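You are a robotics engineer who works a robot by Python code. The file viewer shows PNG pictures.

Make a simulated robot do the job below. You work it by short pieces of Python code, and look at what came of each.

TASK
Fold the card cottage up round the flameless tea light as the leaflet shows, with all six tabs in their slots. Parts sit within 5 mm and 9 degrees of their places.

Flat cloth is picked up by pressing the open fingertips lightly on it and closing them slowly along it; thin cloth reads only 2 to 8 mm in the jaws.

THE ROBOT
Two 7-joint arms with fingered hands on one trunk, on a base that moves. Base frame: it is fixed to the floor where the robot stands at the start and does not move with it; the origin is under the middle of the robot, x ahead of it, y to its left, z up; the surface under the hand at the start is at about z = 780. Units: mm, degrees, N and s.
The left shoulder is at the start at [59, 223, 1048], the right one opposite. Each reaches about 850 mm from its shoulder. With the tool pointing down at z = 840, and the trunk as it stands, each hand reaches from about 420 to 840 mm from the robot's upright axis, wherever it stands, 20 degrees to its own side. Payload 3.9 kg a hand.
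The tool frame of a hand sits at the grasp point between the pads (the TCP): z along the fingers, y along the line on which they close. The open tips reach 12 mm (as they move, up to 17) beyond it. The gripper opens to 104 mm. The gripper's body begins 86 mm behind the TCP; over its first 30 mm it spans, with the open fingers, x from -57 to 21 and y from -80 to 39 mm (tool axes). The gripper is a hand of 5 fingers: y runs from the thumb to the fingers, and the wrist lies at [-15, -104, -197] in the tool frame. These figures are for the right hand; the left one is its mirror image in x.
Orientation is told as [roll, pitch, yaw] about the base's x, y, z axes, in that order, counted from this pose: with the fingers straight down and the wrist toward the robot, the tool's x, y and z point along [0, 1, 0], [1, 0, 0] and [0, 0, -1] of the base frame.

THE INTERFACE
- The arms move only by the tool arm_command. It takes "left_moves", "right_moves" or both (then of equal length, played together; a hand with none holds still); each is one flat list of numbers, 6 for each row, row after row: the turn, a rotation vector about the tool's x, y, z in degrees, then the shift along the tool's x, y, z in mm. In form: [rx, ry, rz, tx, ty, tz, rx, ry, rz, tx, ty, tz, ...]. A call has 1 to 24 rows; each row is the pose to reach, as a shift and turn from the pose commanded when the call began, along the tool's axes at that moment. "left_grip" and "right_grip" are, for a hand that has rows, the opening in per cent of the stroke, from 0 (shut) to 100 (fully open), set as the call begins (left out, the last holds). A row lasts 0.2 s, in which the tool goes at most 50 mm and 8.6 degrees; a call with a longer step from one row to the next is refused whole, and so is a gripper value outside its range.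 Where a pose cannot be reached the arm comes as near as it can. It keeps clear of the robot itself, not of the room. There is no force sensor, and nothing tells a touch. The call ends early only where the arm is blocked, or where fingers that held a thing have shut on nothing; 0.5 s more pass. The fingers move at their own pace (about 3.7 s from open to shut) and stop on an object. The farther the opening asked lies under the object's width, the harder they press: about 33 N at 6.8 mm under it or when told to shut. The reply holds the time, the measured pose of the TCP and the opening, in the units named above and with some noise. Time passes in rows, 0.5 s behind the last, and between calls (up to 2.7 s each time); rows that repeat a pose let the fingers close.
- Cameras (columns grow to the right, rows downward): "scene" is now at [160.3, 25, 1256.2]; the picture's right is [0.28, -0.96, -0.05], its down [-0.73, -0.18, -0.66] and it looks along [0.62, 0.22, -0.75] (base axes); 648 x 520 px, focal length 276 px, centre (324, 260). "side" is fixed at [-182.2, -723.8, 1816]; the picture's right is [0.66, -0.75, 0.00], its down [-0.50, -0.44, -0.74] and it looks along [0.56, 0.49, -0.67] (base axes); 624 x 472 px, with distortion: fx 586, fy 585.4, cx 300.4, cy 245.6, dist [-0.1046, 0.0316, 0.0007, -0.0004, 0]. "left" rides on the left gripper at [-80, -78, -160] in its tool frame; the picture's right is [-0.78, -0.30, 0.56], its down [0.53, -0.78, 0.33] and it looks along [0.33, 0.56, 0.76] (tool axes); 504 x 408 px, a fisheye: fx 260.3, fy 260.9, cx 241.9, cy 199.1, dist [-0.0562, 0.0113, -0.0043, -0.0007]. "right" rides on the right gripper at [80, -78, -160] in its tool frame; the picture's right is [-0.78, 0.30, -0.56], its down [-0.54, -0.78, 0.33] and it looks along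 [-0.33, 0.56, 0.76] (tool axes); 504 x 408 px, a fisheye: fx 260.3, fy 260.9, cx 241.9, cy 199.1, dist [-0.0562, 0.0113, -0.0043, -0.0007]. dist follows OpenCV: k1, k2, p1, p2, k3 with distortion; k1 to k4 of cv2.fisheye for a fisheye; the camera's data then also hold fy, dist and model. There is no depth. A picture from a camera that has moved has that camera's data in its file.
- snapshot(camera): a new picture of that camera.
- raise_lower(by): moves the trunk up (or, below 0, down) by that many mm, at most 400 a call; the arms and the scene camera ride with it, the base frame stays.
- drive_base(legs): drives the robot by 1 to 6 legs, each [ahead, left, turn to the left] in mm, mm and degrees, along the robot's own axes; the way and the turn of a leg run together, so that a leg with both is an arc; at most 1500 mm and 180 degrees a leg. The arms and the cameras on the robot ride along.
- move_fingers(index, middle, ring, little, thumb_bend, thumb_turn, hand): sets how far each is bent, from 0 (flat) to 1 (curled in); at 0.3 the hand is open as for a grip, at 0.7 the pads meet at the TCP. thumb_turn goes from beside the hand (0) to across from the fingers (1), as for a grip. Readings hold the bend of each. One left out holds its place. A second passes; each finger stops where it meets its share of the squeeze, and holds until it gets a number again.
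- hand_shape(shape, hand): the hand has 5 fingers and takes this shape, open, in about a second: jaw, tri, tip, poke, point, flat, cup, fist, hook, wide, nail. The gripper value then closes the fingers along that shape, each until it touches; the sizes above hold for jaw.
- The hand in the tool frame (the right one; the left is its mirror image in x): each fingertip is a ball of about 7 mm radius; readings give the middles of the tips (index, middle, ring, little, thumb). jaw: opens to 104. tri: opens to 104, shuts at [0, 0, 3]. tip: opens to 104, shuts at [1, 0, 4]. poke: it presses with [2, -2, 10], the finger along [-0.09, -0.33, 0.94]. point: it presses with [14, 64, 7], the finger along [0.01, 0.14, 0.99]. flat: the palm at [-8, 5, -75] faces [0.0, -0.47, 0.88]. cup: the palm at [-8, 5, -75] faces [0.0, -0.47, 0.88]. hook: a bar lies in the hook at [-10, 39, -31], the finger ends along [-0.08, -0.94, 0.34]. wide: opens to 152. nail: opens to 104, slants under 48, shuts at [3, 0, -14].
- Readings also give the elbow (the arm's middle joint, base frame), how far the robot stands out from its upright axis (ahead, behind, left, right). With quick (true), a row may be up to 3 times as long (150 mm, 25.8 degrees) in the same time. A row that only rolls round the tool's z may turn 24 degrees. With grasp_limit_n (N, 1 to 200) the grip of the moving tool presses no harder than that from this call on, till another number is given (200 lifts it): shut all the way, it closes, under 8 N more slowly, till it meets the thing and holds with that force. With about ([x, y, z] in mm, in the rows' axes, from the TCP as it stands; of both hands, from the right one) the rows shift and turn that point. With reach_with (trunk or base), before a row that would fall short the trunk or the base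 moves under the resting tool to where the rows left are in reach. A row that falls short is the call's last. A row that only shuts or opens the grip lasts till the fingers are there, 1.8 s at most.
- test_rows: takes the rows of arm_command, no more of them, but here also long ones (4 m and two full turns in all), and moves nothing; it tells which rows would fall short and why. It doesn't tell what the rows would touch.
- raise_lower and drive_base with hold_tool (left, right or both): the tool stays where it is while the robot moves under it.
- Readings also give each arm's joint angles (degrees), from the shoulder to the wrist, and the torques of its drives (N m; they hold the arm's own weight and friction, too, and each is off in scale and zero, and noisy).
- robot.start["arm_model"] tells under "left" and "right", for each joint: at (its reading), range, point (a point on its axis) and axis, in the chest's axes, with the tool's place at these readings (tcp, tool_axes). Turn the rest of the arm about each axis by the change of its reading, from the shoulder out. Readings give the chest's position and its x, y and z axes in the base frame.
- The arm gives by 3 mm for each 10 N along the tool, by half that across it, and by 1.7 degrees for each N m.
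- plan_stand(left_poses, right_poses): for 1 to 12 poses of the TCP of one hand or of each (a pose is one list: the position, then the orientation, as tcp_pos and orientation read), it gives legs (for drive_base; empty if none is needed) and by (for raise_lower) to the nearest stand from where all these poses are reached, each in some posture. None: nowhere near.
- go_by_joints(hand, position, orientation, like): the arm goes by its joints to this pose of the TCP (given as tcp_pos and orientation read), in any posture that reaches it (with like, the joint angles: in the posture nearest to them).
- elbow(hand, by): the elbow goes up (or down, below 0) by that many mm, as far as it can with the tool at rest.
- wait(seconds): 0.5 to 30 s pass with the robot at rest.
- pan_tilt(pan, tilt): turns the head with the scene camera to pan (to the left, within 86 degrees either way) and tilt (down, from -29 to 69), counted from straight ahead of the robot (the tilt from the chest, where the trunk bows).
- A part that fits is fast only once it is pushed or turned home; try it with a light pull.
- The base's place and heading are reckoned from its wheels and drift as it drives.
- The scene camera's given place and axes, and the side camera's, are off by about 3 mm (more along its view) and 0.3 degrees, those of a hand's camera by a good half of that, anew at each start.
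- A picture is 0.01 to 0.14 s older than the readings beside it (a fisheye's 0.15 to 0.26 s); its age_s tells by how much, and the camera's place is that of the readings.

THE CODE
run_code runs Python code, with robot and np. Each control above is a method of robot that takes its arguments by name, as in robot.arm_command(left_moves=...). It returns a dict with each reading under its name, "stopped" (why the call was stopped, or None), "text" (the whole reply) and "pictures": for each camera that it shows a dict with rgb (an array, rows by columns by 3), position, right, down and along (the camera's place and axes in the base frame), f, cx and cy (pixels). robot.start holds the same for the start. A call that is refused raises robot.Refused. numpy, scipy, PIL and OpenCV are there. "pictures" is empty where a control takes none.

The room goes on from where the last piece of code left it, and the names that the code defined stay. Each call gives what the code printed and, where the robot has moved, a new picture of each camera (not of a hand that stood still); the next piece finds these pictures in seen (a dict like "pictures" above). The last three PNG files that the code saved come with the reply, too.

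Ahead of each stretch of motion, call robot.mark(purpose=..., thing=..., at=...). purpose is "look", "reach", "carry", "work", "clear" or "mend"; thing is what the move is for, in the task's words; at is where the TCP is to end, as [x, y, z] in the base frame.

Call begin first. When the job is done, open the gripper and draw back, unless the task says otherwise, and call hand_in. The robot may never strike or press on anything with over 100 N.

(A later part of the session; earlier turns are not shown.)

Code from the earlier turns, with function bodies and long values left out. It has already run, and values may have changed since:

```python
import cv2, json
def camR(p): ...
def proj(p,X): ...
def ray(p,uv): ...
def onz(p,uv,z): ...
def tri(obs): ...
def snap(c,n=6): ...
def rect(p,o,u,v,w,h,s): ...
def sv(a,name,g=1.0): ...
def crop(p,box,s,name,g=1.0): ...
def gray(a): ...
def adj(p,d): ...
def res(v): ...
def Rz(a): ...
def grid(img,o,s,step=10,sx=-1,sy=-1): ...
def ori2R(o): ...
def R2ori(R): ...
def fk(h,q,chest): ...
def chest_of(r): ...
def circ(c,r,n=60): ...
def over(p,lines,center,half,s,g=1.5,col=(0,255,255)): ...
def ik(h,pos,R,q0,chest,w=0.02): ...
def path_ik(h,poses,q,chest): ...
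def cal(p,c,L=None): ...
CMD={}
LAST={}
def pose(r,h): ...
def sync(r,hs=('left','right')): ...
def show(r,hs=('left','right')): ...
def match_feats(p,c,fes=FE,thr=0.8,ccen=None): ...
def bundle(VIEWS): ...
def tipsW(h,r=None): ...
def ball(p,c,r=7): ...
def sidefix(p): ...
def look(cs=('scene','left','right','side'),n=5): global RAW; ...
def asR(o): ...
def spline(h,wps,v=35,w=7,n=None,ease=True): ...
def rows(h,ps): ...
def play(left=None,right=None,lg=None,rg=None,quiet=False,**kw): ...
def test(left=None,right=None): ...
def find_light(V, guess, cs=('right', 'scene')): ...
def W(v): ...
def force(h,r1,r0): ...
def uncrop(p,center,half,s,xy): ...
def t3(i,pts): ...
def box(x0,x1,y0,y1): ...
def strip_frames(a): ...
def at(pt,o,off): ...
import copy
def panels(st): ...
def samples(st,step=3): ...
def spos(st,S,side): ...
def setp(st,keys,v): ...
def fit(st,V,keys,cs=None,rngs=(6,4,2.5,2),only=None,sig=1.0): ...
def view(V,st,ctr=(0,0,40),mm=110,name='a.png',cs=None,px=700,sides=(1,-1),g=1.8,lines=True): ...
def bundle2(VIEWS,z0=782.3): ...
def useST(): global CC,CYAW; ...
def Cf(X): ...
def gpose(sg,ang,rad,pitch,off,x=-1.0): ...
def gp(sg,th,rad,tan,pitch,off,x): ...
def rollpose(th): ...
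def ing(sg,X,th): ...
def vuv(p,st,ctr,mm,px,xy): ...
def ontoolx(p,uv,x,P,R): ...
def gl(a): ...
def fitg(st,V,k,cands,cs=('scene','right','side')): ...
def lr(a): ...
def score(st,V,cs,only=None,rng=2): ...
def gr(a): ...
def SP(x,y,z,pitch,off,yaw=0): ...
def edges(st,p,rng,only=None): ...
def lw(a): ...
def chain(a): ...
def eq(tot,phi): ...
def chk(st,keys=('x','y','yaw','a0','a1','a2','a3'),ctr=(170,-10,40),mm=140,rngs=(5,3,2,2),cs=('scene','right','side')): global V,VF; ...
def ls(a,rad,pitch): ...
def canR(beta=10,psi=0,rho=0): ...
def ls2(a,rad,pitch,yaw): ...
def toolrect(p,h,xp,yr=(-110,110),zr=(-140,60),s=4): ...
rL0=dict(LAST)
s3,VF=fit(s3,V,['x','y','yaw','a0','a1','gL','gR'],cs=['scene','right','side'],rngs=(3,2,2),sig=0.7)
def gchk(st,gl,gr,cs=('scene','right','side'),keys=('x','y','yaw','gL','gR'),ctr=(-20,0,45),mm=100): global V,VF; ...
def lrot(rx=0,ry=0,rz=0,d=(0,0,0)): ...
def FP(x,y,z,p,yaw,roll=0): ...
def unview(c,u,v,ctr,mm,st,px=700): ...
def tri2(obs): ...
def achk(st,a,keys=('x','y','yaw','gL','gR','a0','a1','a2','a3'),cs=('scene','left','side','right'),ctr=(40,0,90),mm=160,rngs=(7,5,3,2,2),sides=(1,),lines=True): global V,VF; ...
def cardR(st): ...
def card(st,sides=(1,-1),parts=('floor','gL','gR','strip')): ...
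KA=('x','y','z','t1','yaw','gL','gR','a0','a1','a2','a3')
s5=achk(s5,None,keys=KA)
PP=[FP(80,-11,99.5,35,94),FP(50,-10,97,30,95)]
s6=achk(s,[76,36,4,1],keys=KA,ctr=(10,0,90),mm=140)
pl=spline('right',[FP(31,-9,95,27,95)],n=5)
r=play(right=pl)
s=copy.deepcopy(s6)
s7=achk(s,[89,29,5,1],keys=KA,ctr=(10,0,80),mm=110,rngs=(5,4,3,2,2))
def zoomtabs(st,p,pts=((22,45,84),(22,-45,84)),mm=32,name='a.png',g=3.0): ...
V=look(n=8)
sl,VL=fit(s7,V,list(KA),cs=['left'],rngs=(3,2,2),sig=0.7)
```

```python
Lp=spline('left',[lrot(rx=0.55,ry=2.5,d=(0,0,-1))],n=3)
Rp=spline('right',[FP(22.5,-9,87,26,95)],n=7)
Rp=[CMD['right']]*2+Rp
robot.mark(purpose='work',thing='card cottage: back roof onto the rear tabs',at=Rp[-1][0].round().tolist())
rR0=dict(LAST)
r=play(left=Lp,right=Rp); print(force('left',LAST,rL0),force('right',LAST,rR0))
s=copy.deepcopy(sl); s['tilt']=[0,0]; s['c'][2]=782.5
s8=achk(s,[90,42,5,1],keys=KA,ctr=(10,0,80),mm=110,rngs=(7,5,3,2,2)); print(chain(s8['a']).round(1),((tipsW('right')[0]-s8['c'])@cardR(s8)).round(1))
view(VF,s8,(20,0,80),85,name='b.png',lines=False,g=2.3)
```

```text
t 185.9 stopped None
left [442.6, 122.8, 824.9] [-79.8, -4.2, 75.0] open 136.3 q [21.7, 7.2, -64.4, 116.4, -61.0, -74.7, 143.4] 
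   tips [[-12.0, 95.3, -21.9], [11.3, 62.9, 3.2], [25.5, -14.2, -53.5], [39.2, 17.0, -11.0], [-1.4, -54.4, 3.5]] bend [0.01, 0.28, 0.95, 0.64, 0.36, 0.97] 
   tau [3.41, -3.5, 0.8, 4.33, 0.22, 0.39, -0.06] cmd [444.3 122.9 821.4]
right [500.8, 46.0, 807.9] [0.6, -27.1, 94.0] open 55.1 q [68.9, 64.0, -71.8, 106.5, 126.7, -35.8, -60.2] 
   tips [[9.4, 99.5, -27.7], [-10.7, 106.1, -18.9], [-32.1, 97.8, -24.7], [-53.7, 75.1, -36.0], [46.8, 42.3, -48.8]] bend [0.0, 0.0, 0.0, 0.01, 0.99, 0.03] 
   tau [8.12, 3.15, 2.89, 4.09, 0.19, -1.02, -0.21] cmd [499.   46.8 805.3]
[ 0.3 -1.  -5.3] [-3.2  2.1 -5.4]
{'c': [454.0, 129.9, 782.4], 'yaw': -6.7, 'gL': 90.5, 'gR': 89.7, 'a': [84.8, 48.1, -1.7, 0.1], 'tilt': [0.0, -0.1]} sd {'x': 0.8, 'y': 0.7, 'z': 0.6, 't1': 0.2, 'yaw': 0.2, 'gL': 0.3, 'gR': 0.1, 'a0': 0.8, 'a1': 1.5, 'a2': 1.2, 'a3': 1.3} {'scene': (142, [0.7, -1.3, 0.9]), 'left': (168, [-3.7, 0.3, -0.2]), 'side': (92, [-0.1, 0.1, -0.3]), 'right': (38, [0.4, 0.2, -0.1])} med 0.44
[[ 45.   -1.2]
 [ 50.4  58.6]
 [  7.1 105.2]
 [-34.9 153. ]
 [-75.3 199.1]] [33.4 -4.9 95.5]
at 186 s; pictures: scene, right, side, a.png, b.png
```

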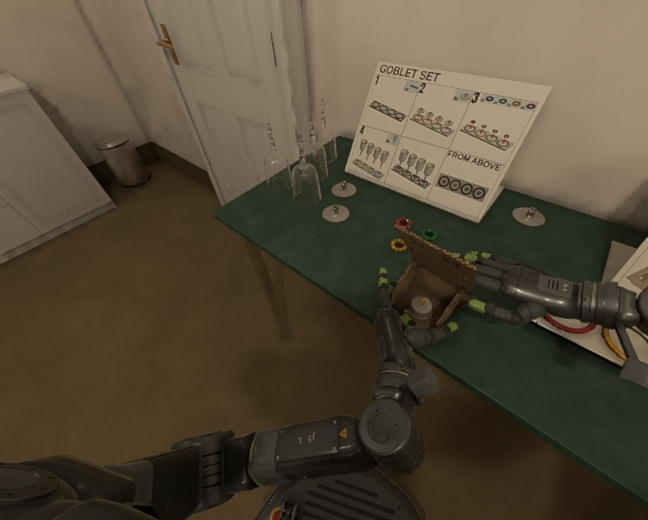

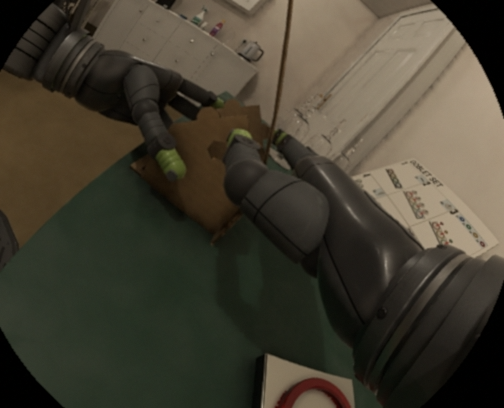

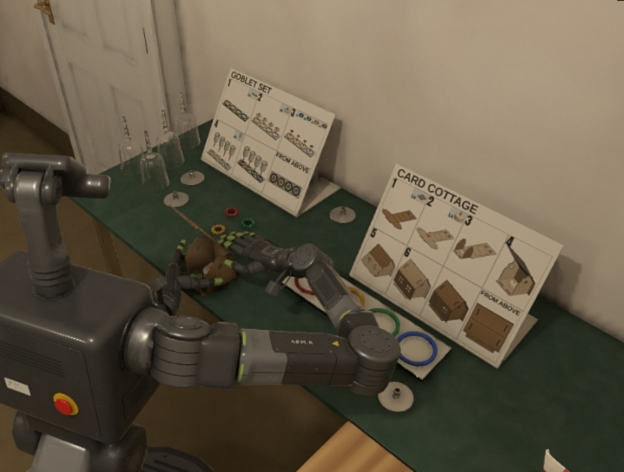

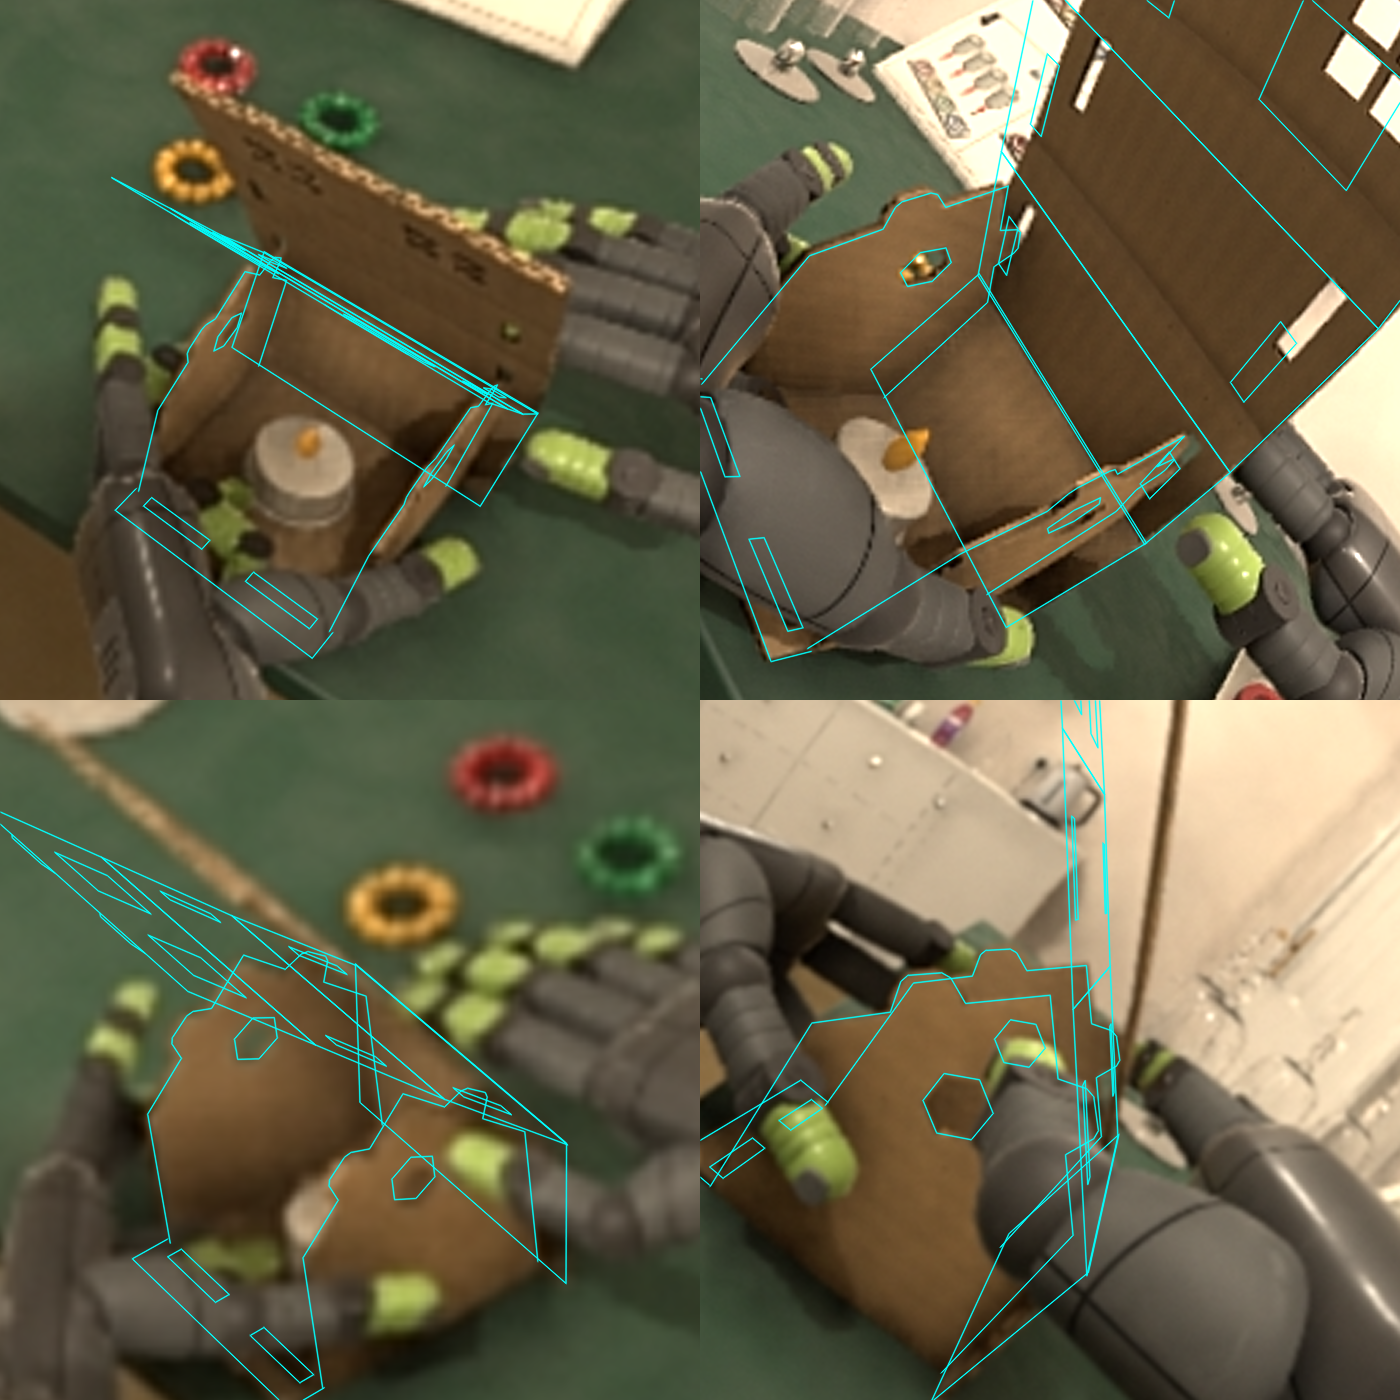

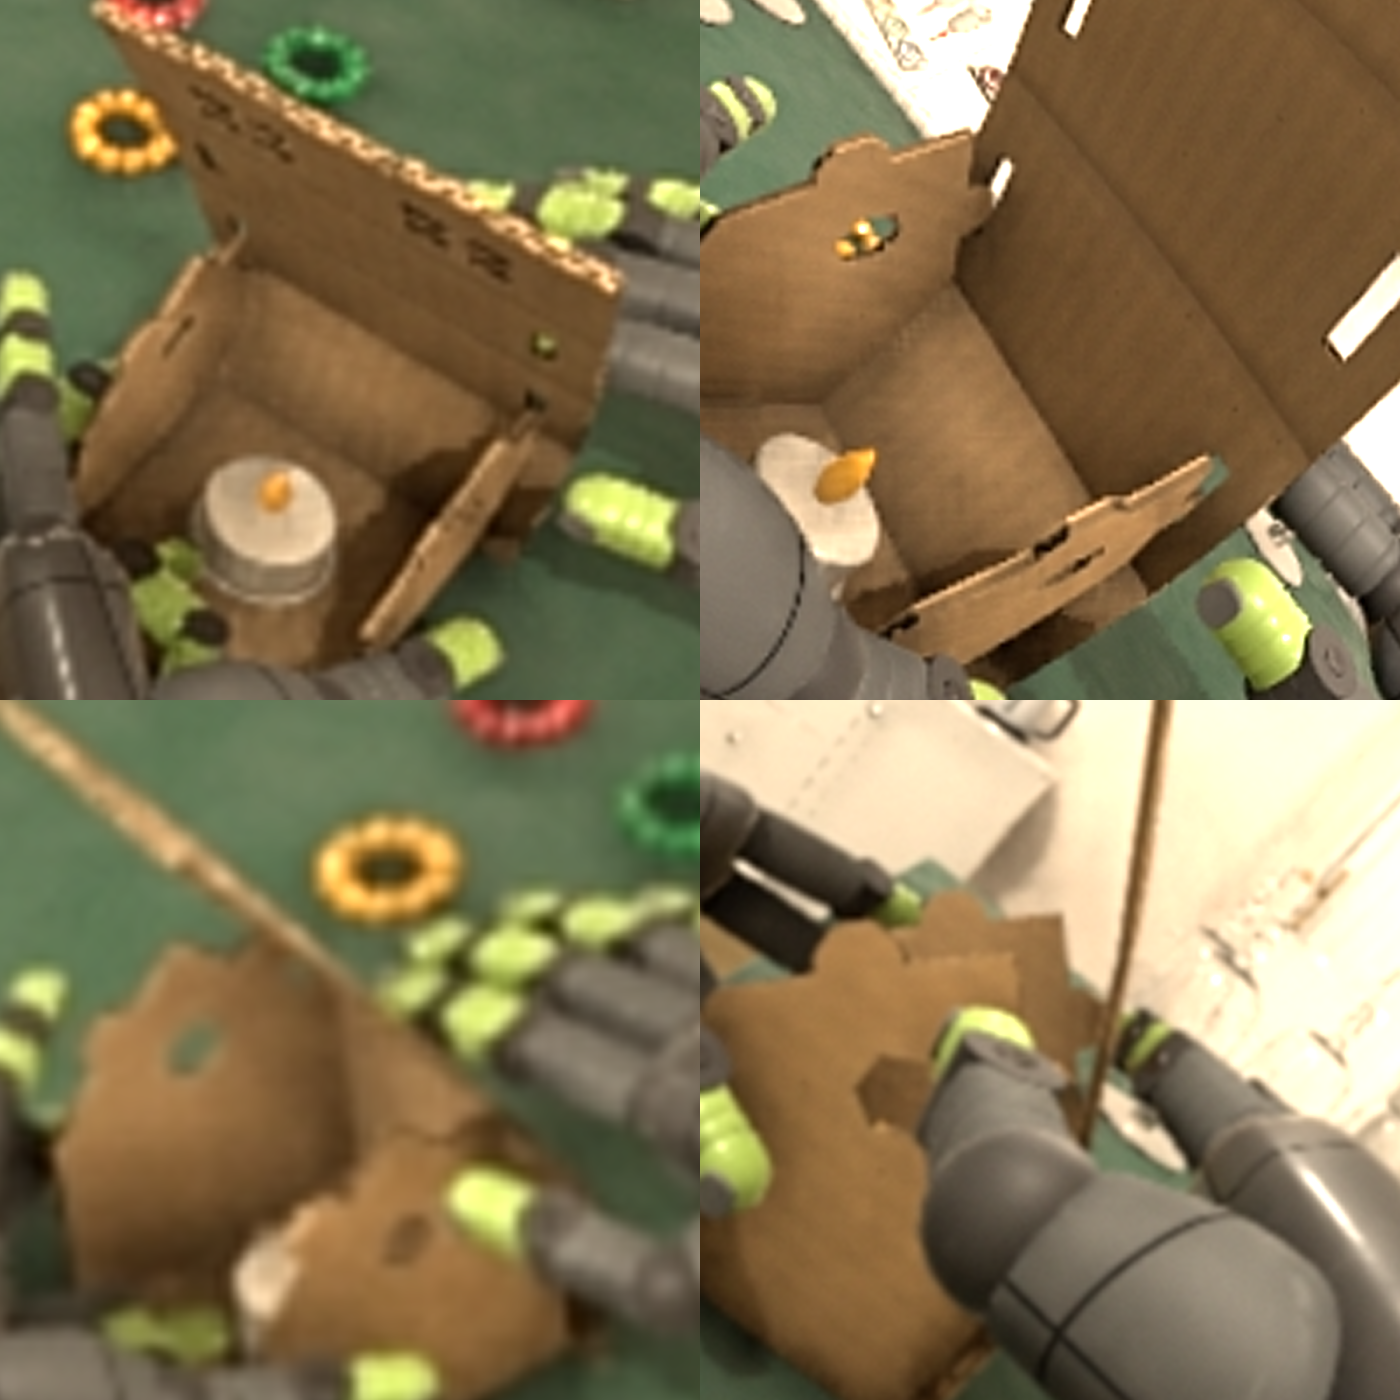

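```python
V=look(n=8)
s=copy.deepcopy(sl); s['a']=[91,27,3,1]; s['gL']=91; s['gR']=89.7; s['c'][0]=459
s8,VF=fit(s,V,list(KA),cs=['left','scene','side','right'],rngs=(5,3,2,2),sig=0.7)
sl,VL=fit(s8,V,list(KA),cs=['left'],rngs=(3,2,2),sig=0.7)
zoomtabs(sl,VL['left'])
view(VF,s8,(20,0,80),85,name='b.png',lines=True,g=2.3,sides=(1,))
```

```text
{'c': [455.6, 131.2, 783.2], 'yaw': -7.0, 'gL': 91.4, 'gR': 88.9, 'a': [89.9, 28.8, 3.2, 0.5], 'tilt': [0.0, -0.3]} sd {'x': 0.8, 'y': 0.7, 'z': 0.6, 't1': 0.2, 'yaw': 0.1, 'gL': 0.2, 'gR': 0.1, 'a0': 0.5, 'a1': 0.9, 'a2': 0.5, 'a3': 0.4} {'left': (234, [-1.7, -0.6, -0.1]), 'scene': (145, [0.1, -0.2, -0.1]), 'side': (125, [0.1, 0.1, 0.1]), 'right': (118, [0.6, 1.1, 0.1])} med 0.33
{'c': [458.7, 131.7, 783.1], 'yaw': -7.1, 'gL': 91.0, 'gR': 88.8, 'a': [91.4, 26.7, 3.7, 0.8], 'tilt': [0.0, -0.5]} sd {'x': 0.9, 'y': 0.7, 'z': 0.8, 't1': 0.4, 'yaw': 0.1, 'gL': 0.4, 'gR': 0.1, 'a0': 1.5, 'a1': 2.2, 'a2': 1.2, 'a3': 0.7} {'left': (241, [-0.0, 0.0, 0.0])} med 0.17
at 186 s; pictures: a.png, b.png
```

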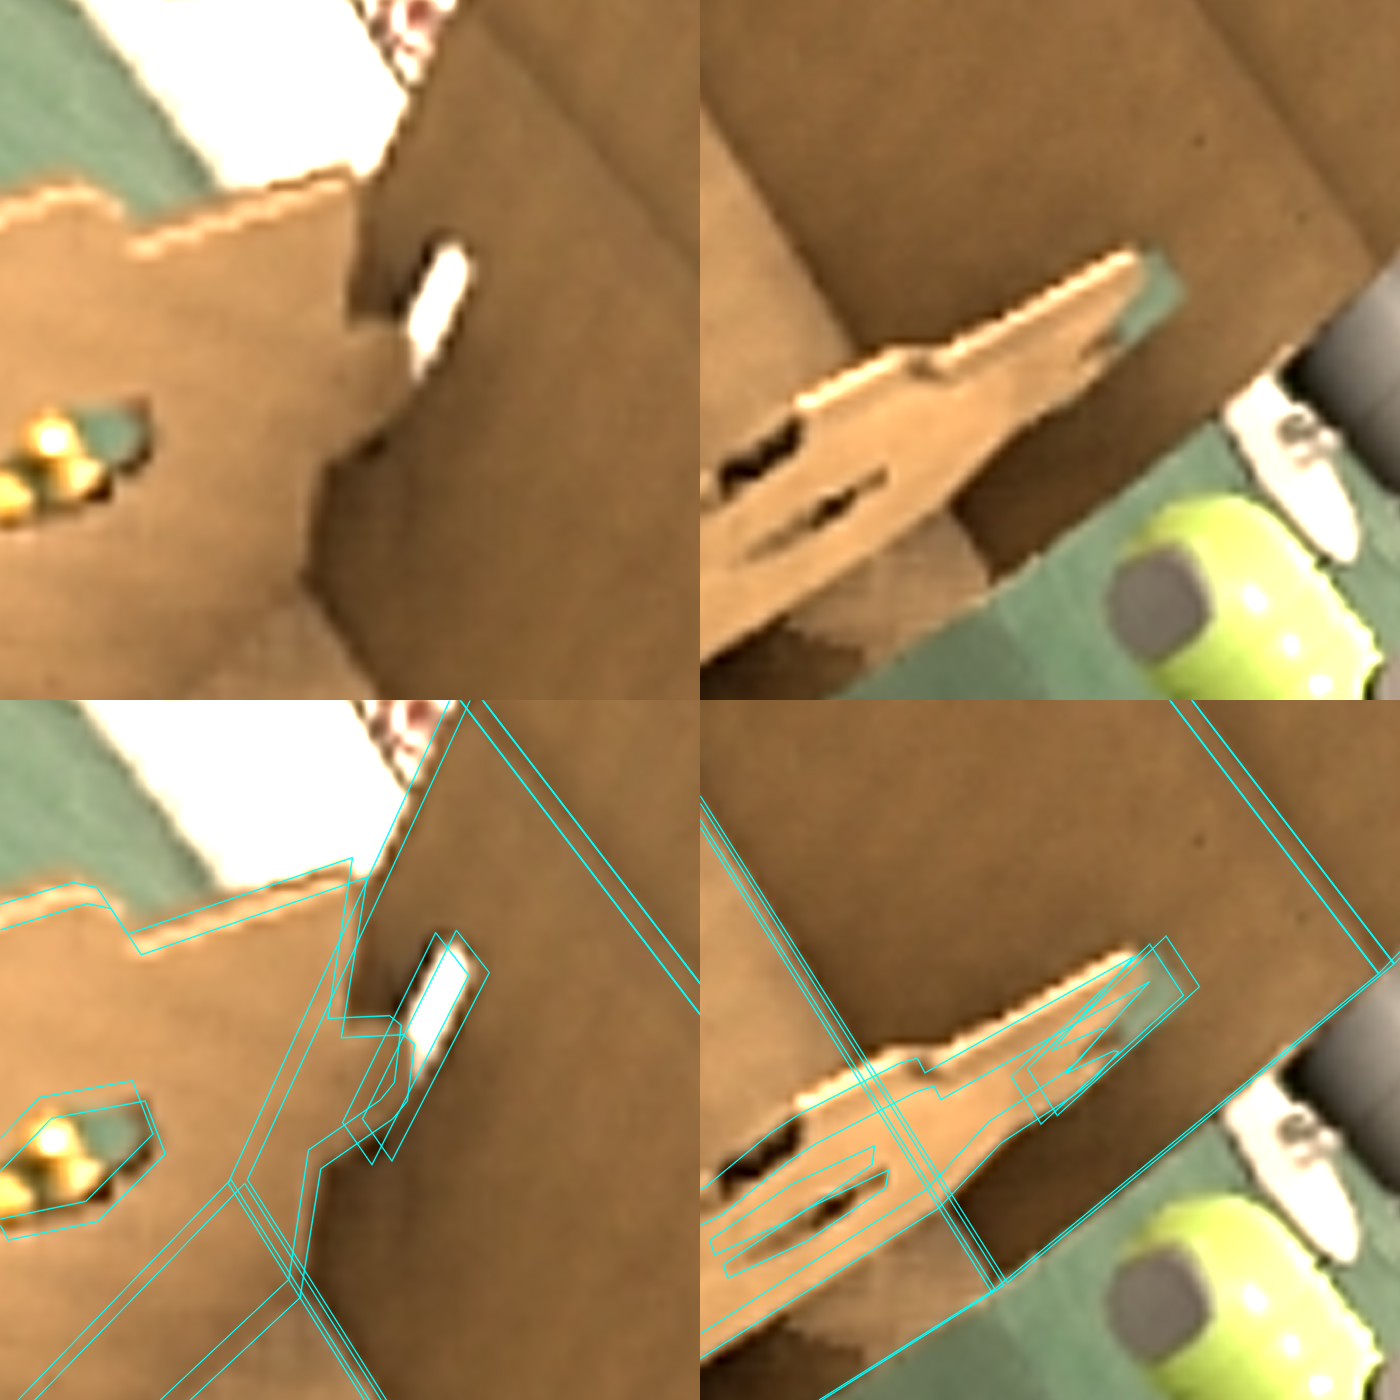

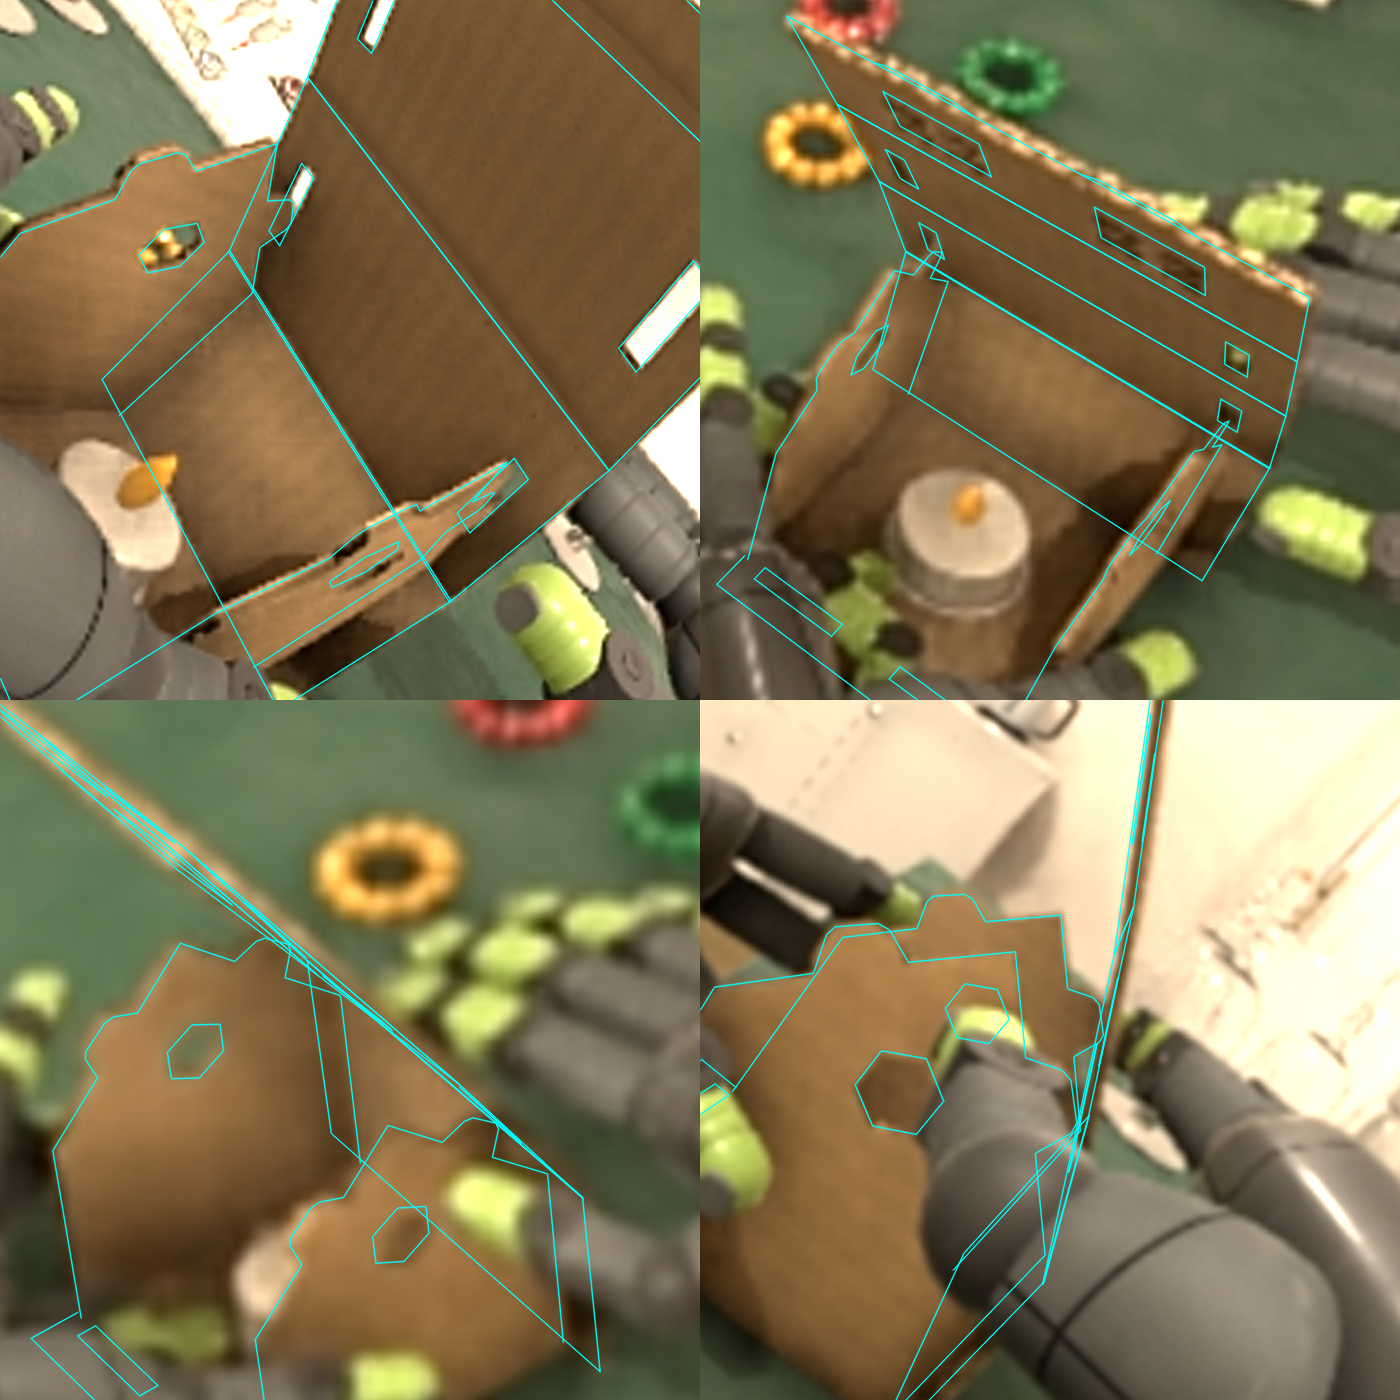

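```python
Rp=spline('right',[FP(31.5,-9,95,27,95)],n=4)
Lp=[CMD['left']]*2+spline('left',[lrot(rx=-1.0)],n=3)
robot.mark(purpose='mend',thing='card cottage: back roof onto the rear tabs',at=Rp[-1][0].round().tolist())
r=play(left=Lp,right=Rp); print(force('left',LAST,rL0),force('right',LAST,rR0))
def tabchk(s):
    global V,VF,VL,sl
    V=look(n=6)
    s8,VF=fit(s,V,list(KA),cs=['left','scene','side','right'],rngs=(6,4,3,2,2),sig=0.7)
    sl,VL=fit(s8,V,list(KA),cs=['left'],rngs=(3,2,2),sig=0.7)
    zoomtabs(sl,VL['left'])
    view(VF,s8,(20,0,80),85,name='b.png',lines=True,g=2.3,sides=(1,)); return s8
s=copy.deepcopy(s8); s['a']=[89,26,3,1]; s['gL']=90; s['gR']=90; s['c'][0]=458
s9=tabchk(s)
```

```text
t 187.4 stopped None
left [443.0, 123.2, 825.4] [-80.0, -3.1, 75.0] open 136.3 q [21.5, 6.9, -64.1, 116.5, -60.6, -74.7, 143.7] 
   tips [[-12.0, 95.3, -21.9], [11.3, 62.9, 3.2], [25.5, -14.2, -53.5], [39.2, 17.0, -11.0], [-1.4, -54.4, 3.5]] bend [0.01, 0.28, 0.95, 0.64, 0.36, 0.97] 
   tau [3.58, -2.62, 0.5, 4.05, 0.36, 0.47, 0.06] cmd [444.3 123.6 821.8]
right [507.3, 46.3, 811.7] [-0.1, -26.9, 94.8] open 55.1 q [69.3, 63.6, -71.0, 105.1, 127.2, -37.6, -61.1] 
   tips [[8.4, 97.2, -25.7], [-10.7, 106.1, -18.9], [-32.1, 97.8, -24.7], [-53.7, 75.1, -36.0], [46.8, 42.3, -48.8]] bend [0.0, 0.0, 0.0, 0.01, 0.99, 0.03] 
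   tau [10.56, 4.75, 5.94, 2.57, 0.78, 0.47, 0.04] cmd [507.8  47.  812. ]
[ 1.1 -1.3 -5.9] [1.1 1.8 1.1]
{'c': [456.8, 130.6, 783.7], 'yaw': -7.5, 'gL': 90.6, 'gR': 90.1, 'a': [89.7, 25.9, 3.6, 0.6], 'tilt': [0.0, 0.3]} sd {'x': 1.1, 'y': 0.5, 'z': 0.7, 't1': 0.2, 'yaw': 0.1, 'gL': 0.2, 'gR': 0.1, 'a0': 0.5, 'a1': 0.8, 'a2': 0.5, 'a3': 0.4} {'left': (238, [-1.2, -0.2, 0.2]), 'scene': (158, [-0.1, 0.0, -4.2]), 'side': (137, [0.1, 0.1, -0.1]), 'right': (126, [2.9, 0.0, 1.6])} med 0.38
{'c': [459.0, 130.7, 783.2], 'yaw': -7.6, 'gL': 90.6, 'gR': 89.8, 'a': [89.6, 25.9, 2.9, 1.1], 'tilt': [0.0, -0.3]} sd {'x': 1.0, 'y': 0.7, 'z': 0.8, 't1': 0.5, 'yaw': 0.1, 'gL': 0.3, 'gR': 0.1, 'a0': 1.4, 'a1': 2.1, 'a2': 1.4, 'a3': 0.7} {'left': (236, [0.0, -0.0, -0.0])} med 0.18
at 187 s; pictures: scene, right, side, a.png, b.png
```

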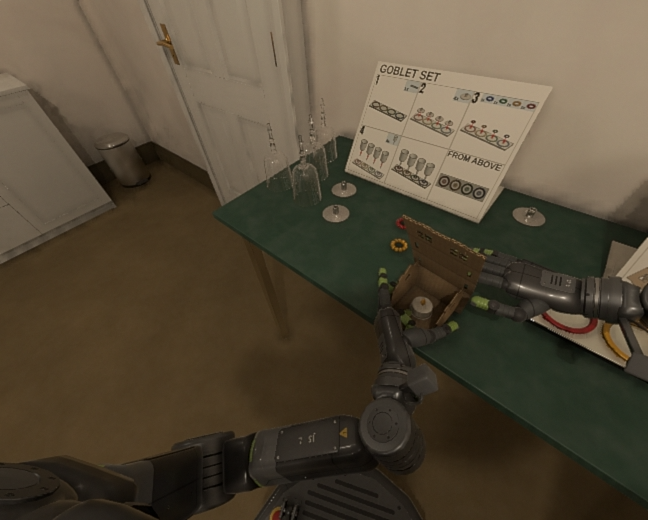

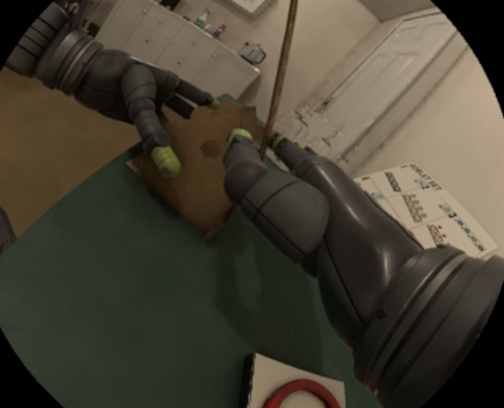

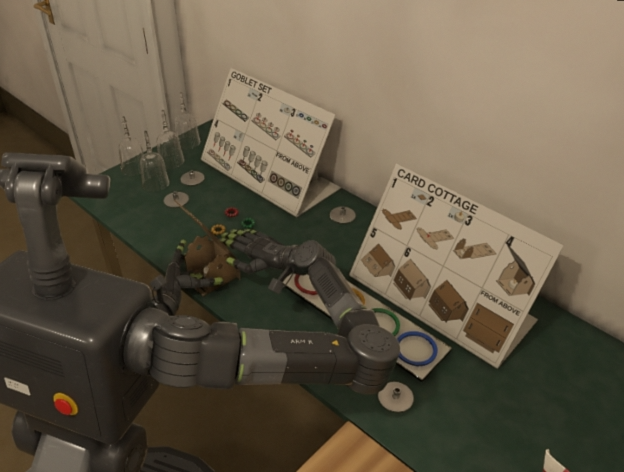

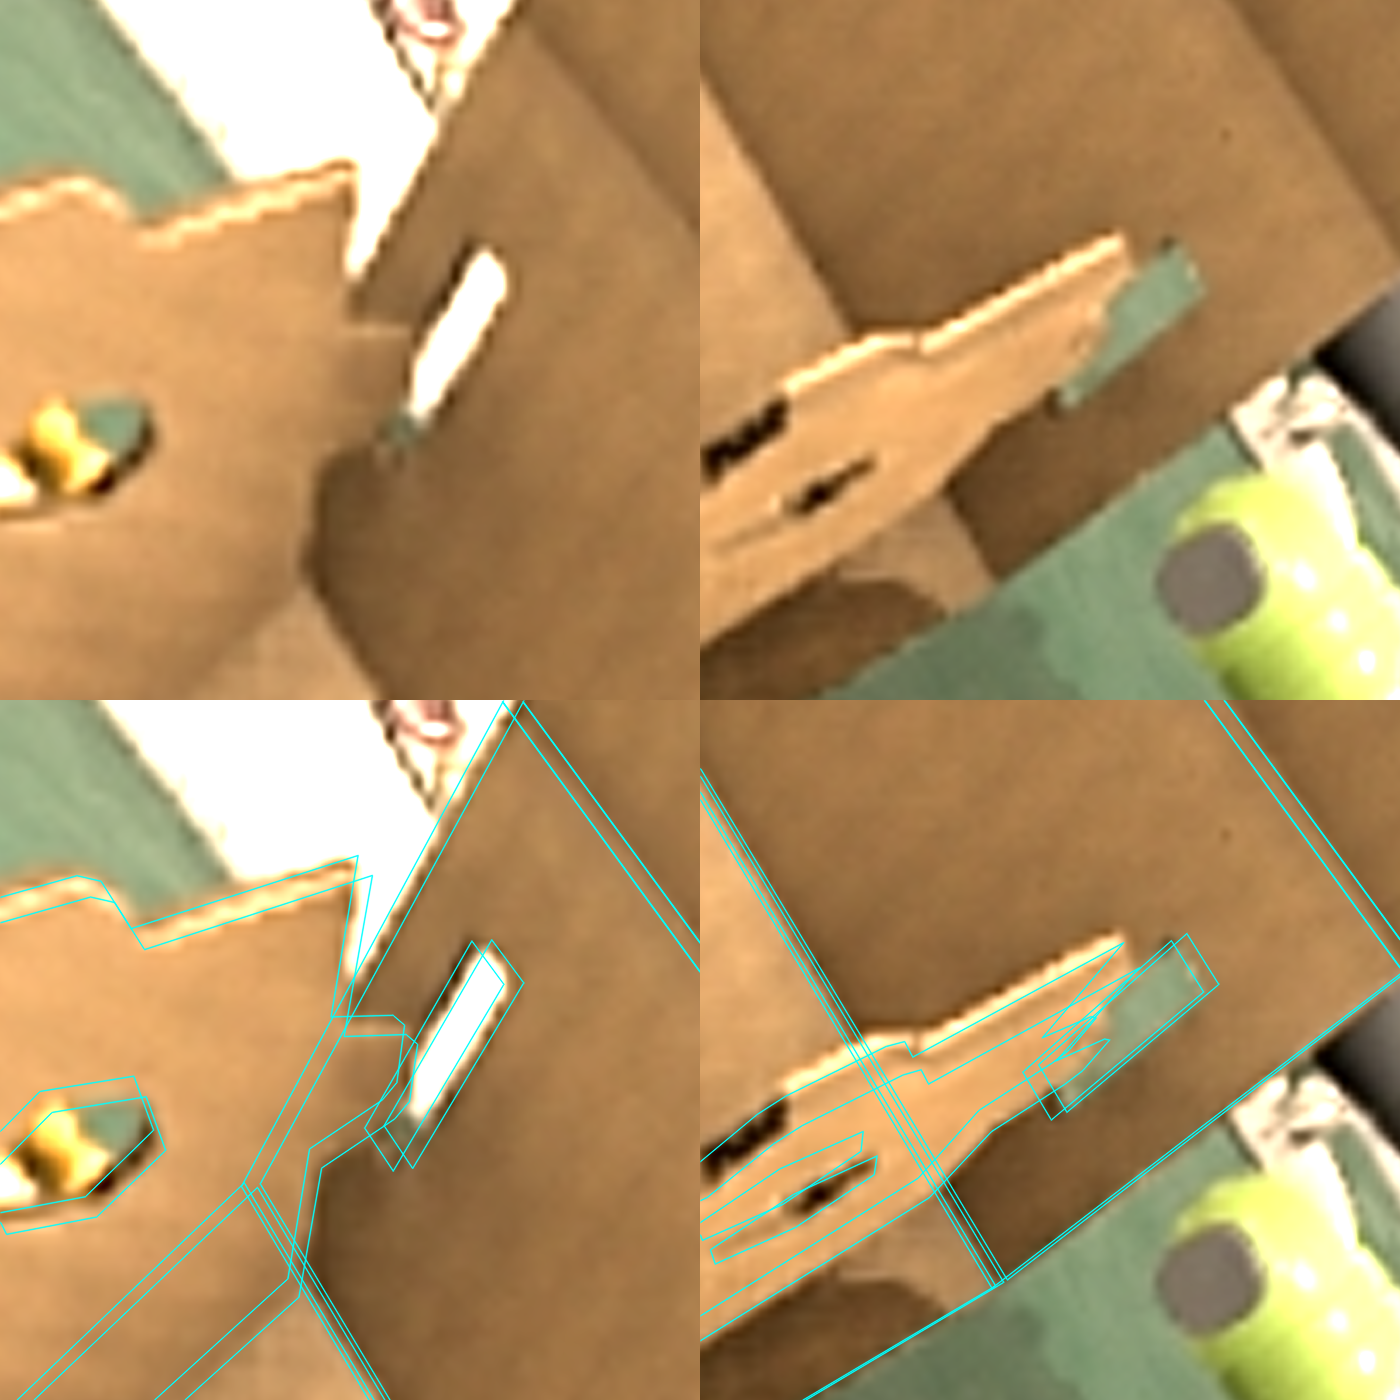

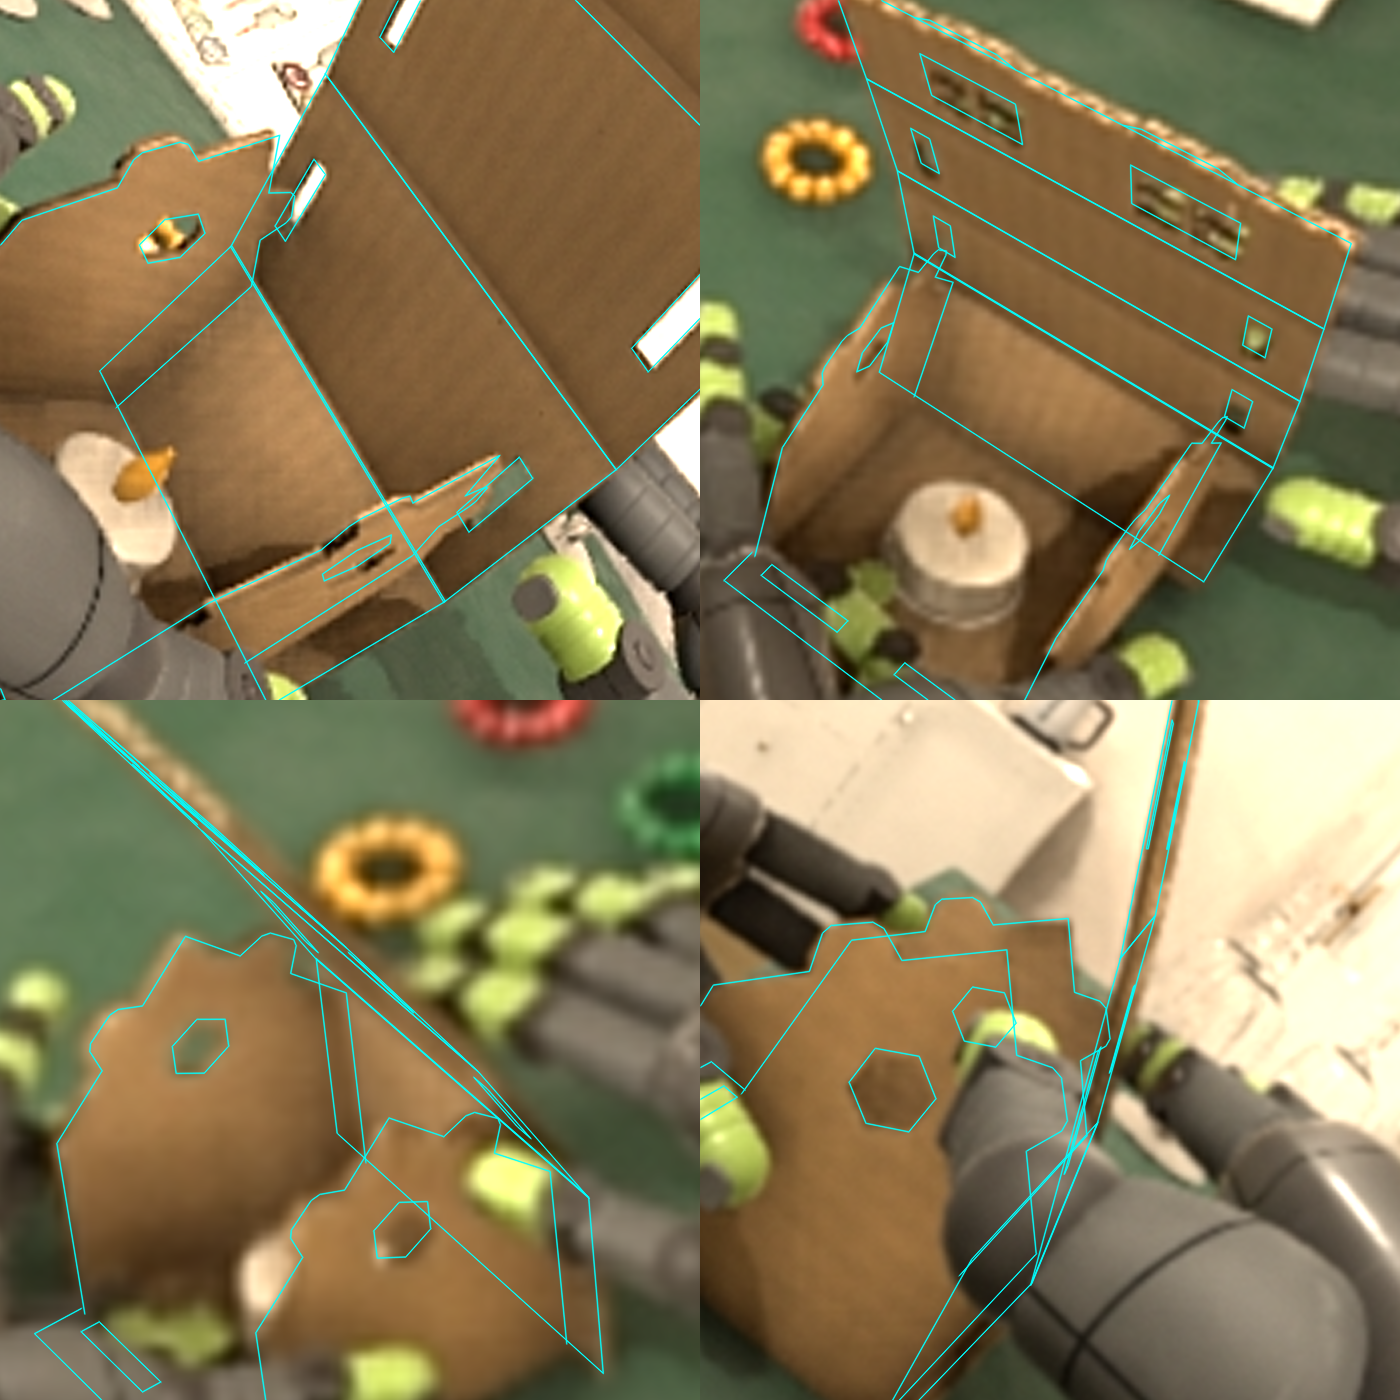

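```python
Rp=spline('right',[FP(21.5,-9,87,26,95)],n=7)
robot.mark(purpose='work',thing='card cottage: back roof onto the rear tabs',at=Rp[-1][0].round().tolist())
r=play(right=Rp); print(force('left',LAST,rL0),force('right',LAST,rR0))
V=look(n=4)
view(V,s9,(10,0,80),100,name='b.png',lines=False,g=2.3)
```

```text
t 189.4 stopped None
right [498.9, 46.7, 808.1] [0.2, -26.5, 94.8] open 54.3 q [68.8, 64.0, -71.7, 106.8, 125.5, -36.2, -59.7] 
   tips [[11.6, 98.4, -27.2], [-10.7, 106.1, -18.9], [-32.1, 97.8, -24.7], [-53.7, 75.1, -36.0], [46.8, 42.3, -48.8]] bend [0.0, 0.0, 0.0, 0.01, 0.99, 0.03] 
   tau [8.83, 4.79, 4.2, 3.59, 0.46, -0.29, -0.1] cmd [498.   46.9 805.3]
[ 1.1 -1.  -6.1] [-1.1  1.  -2.2]
at 189 s; pictures: scene, right, side, b.png
```

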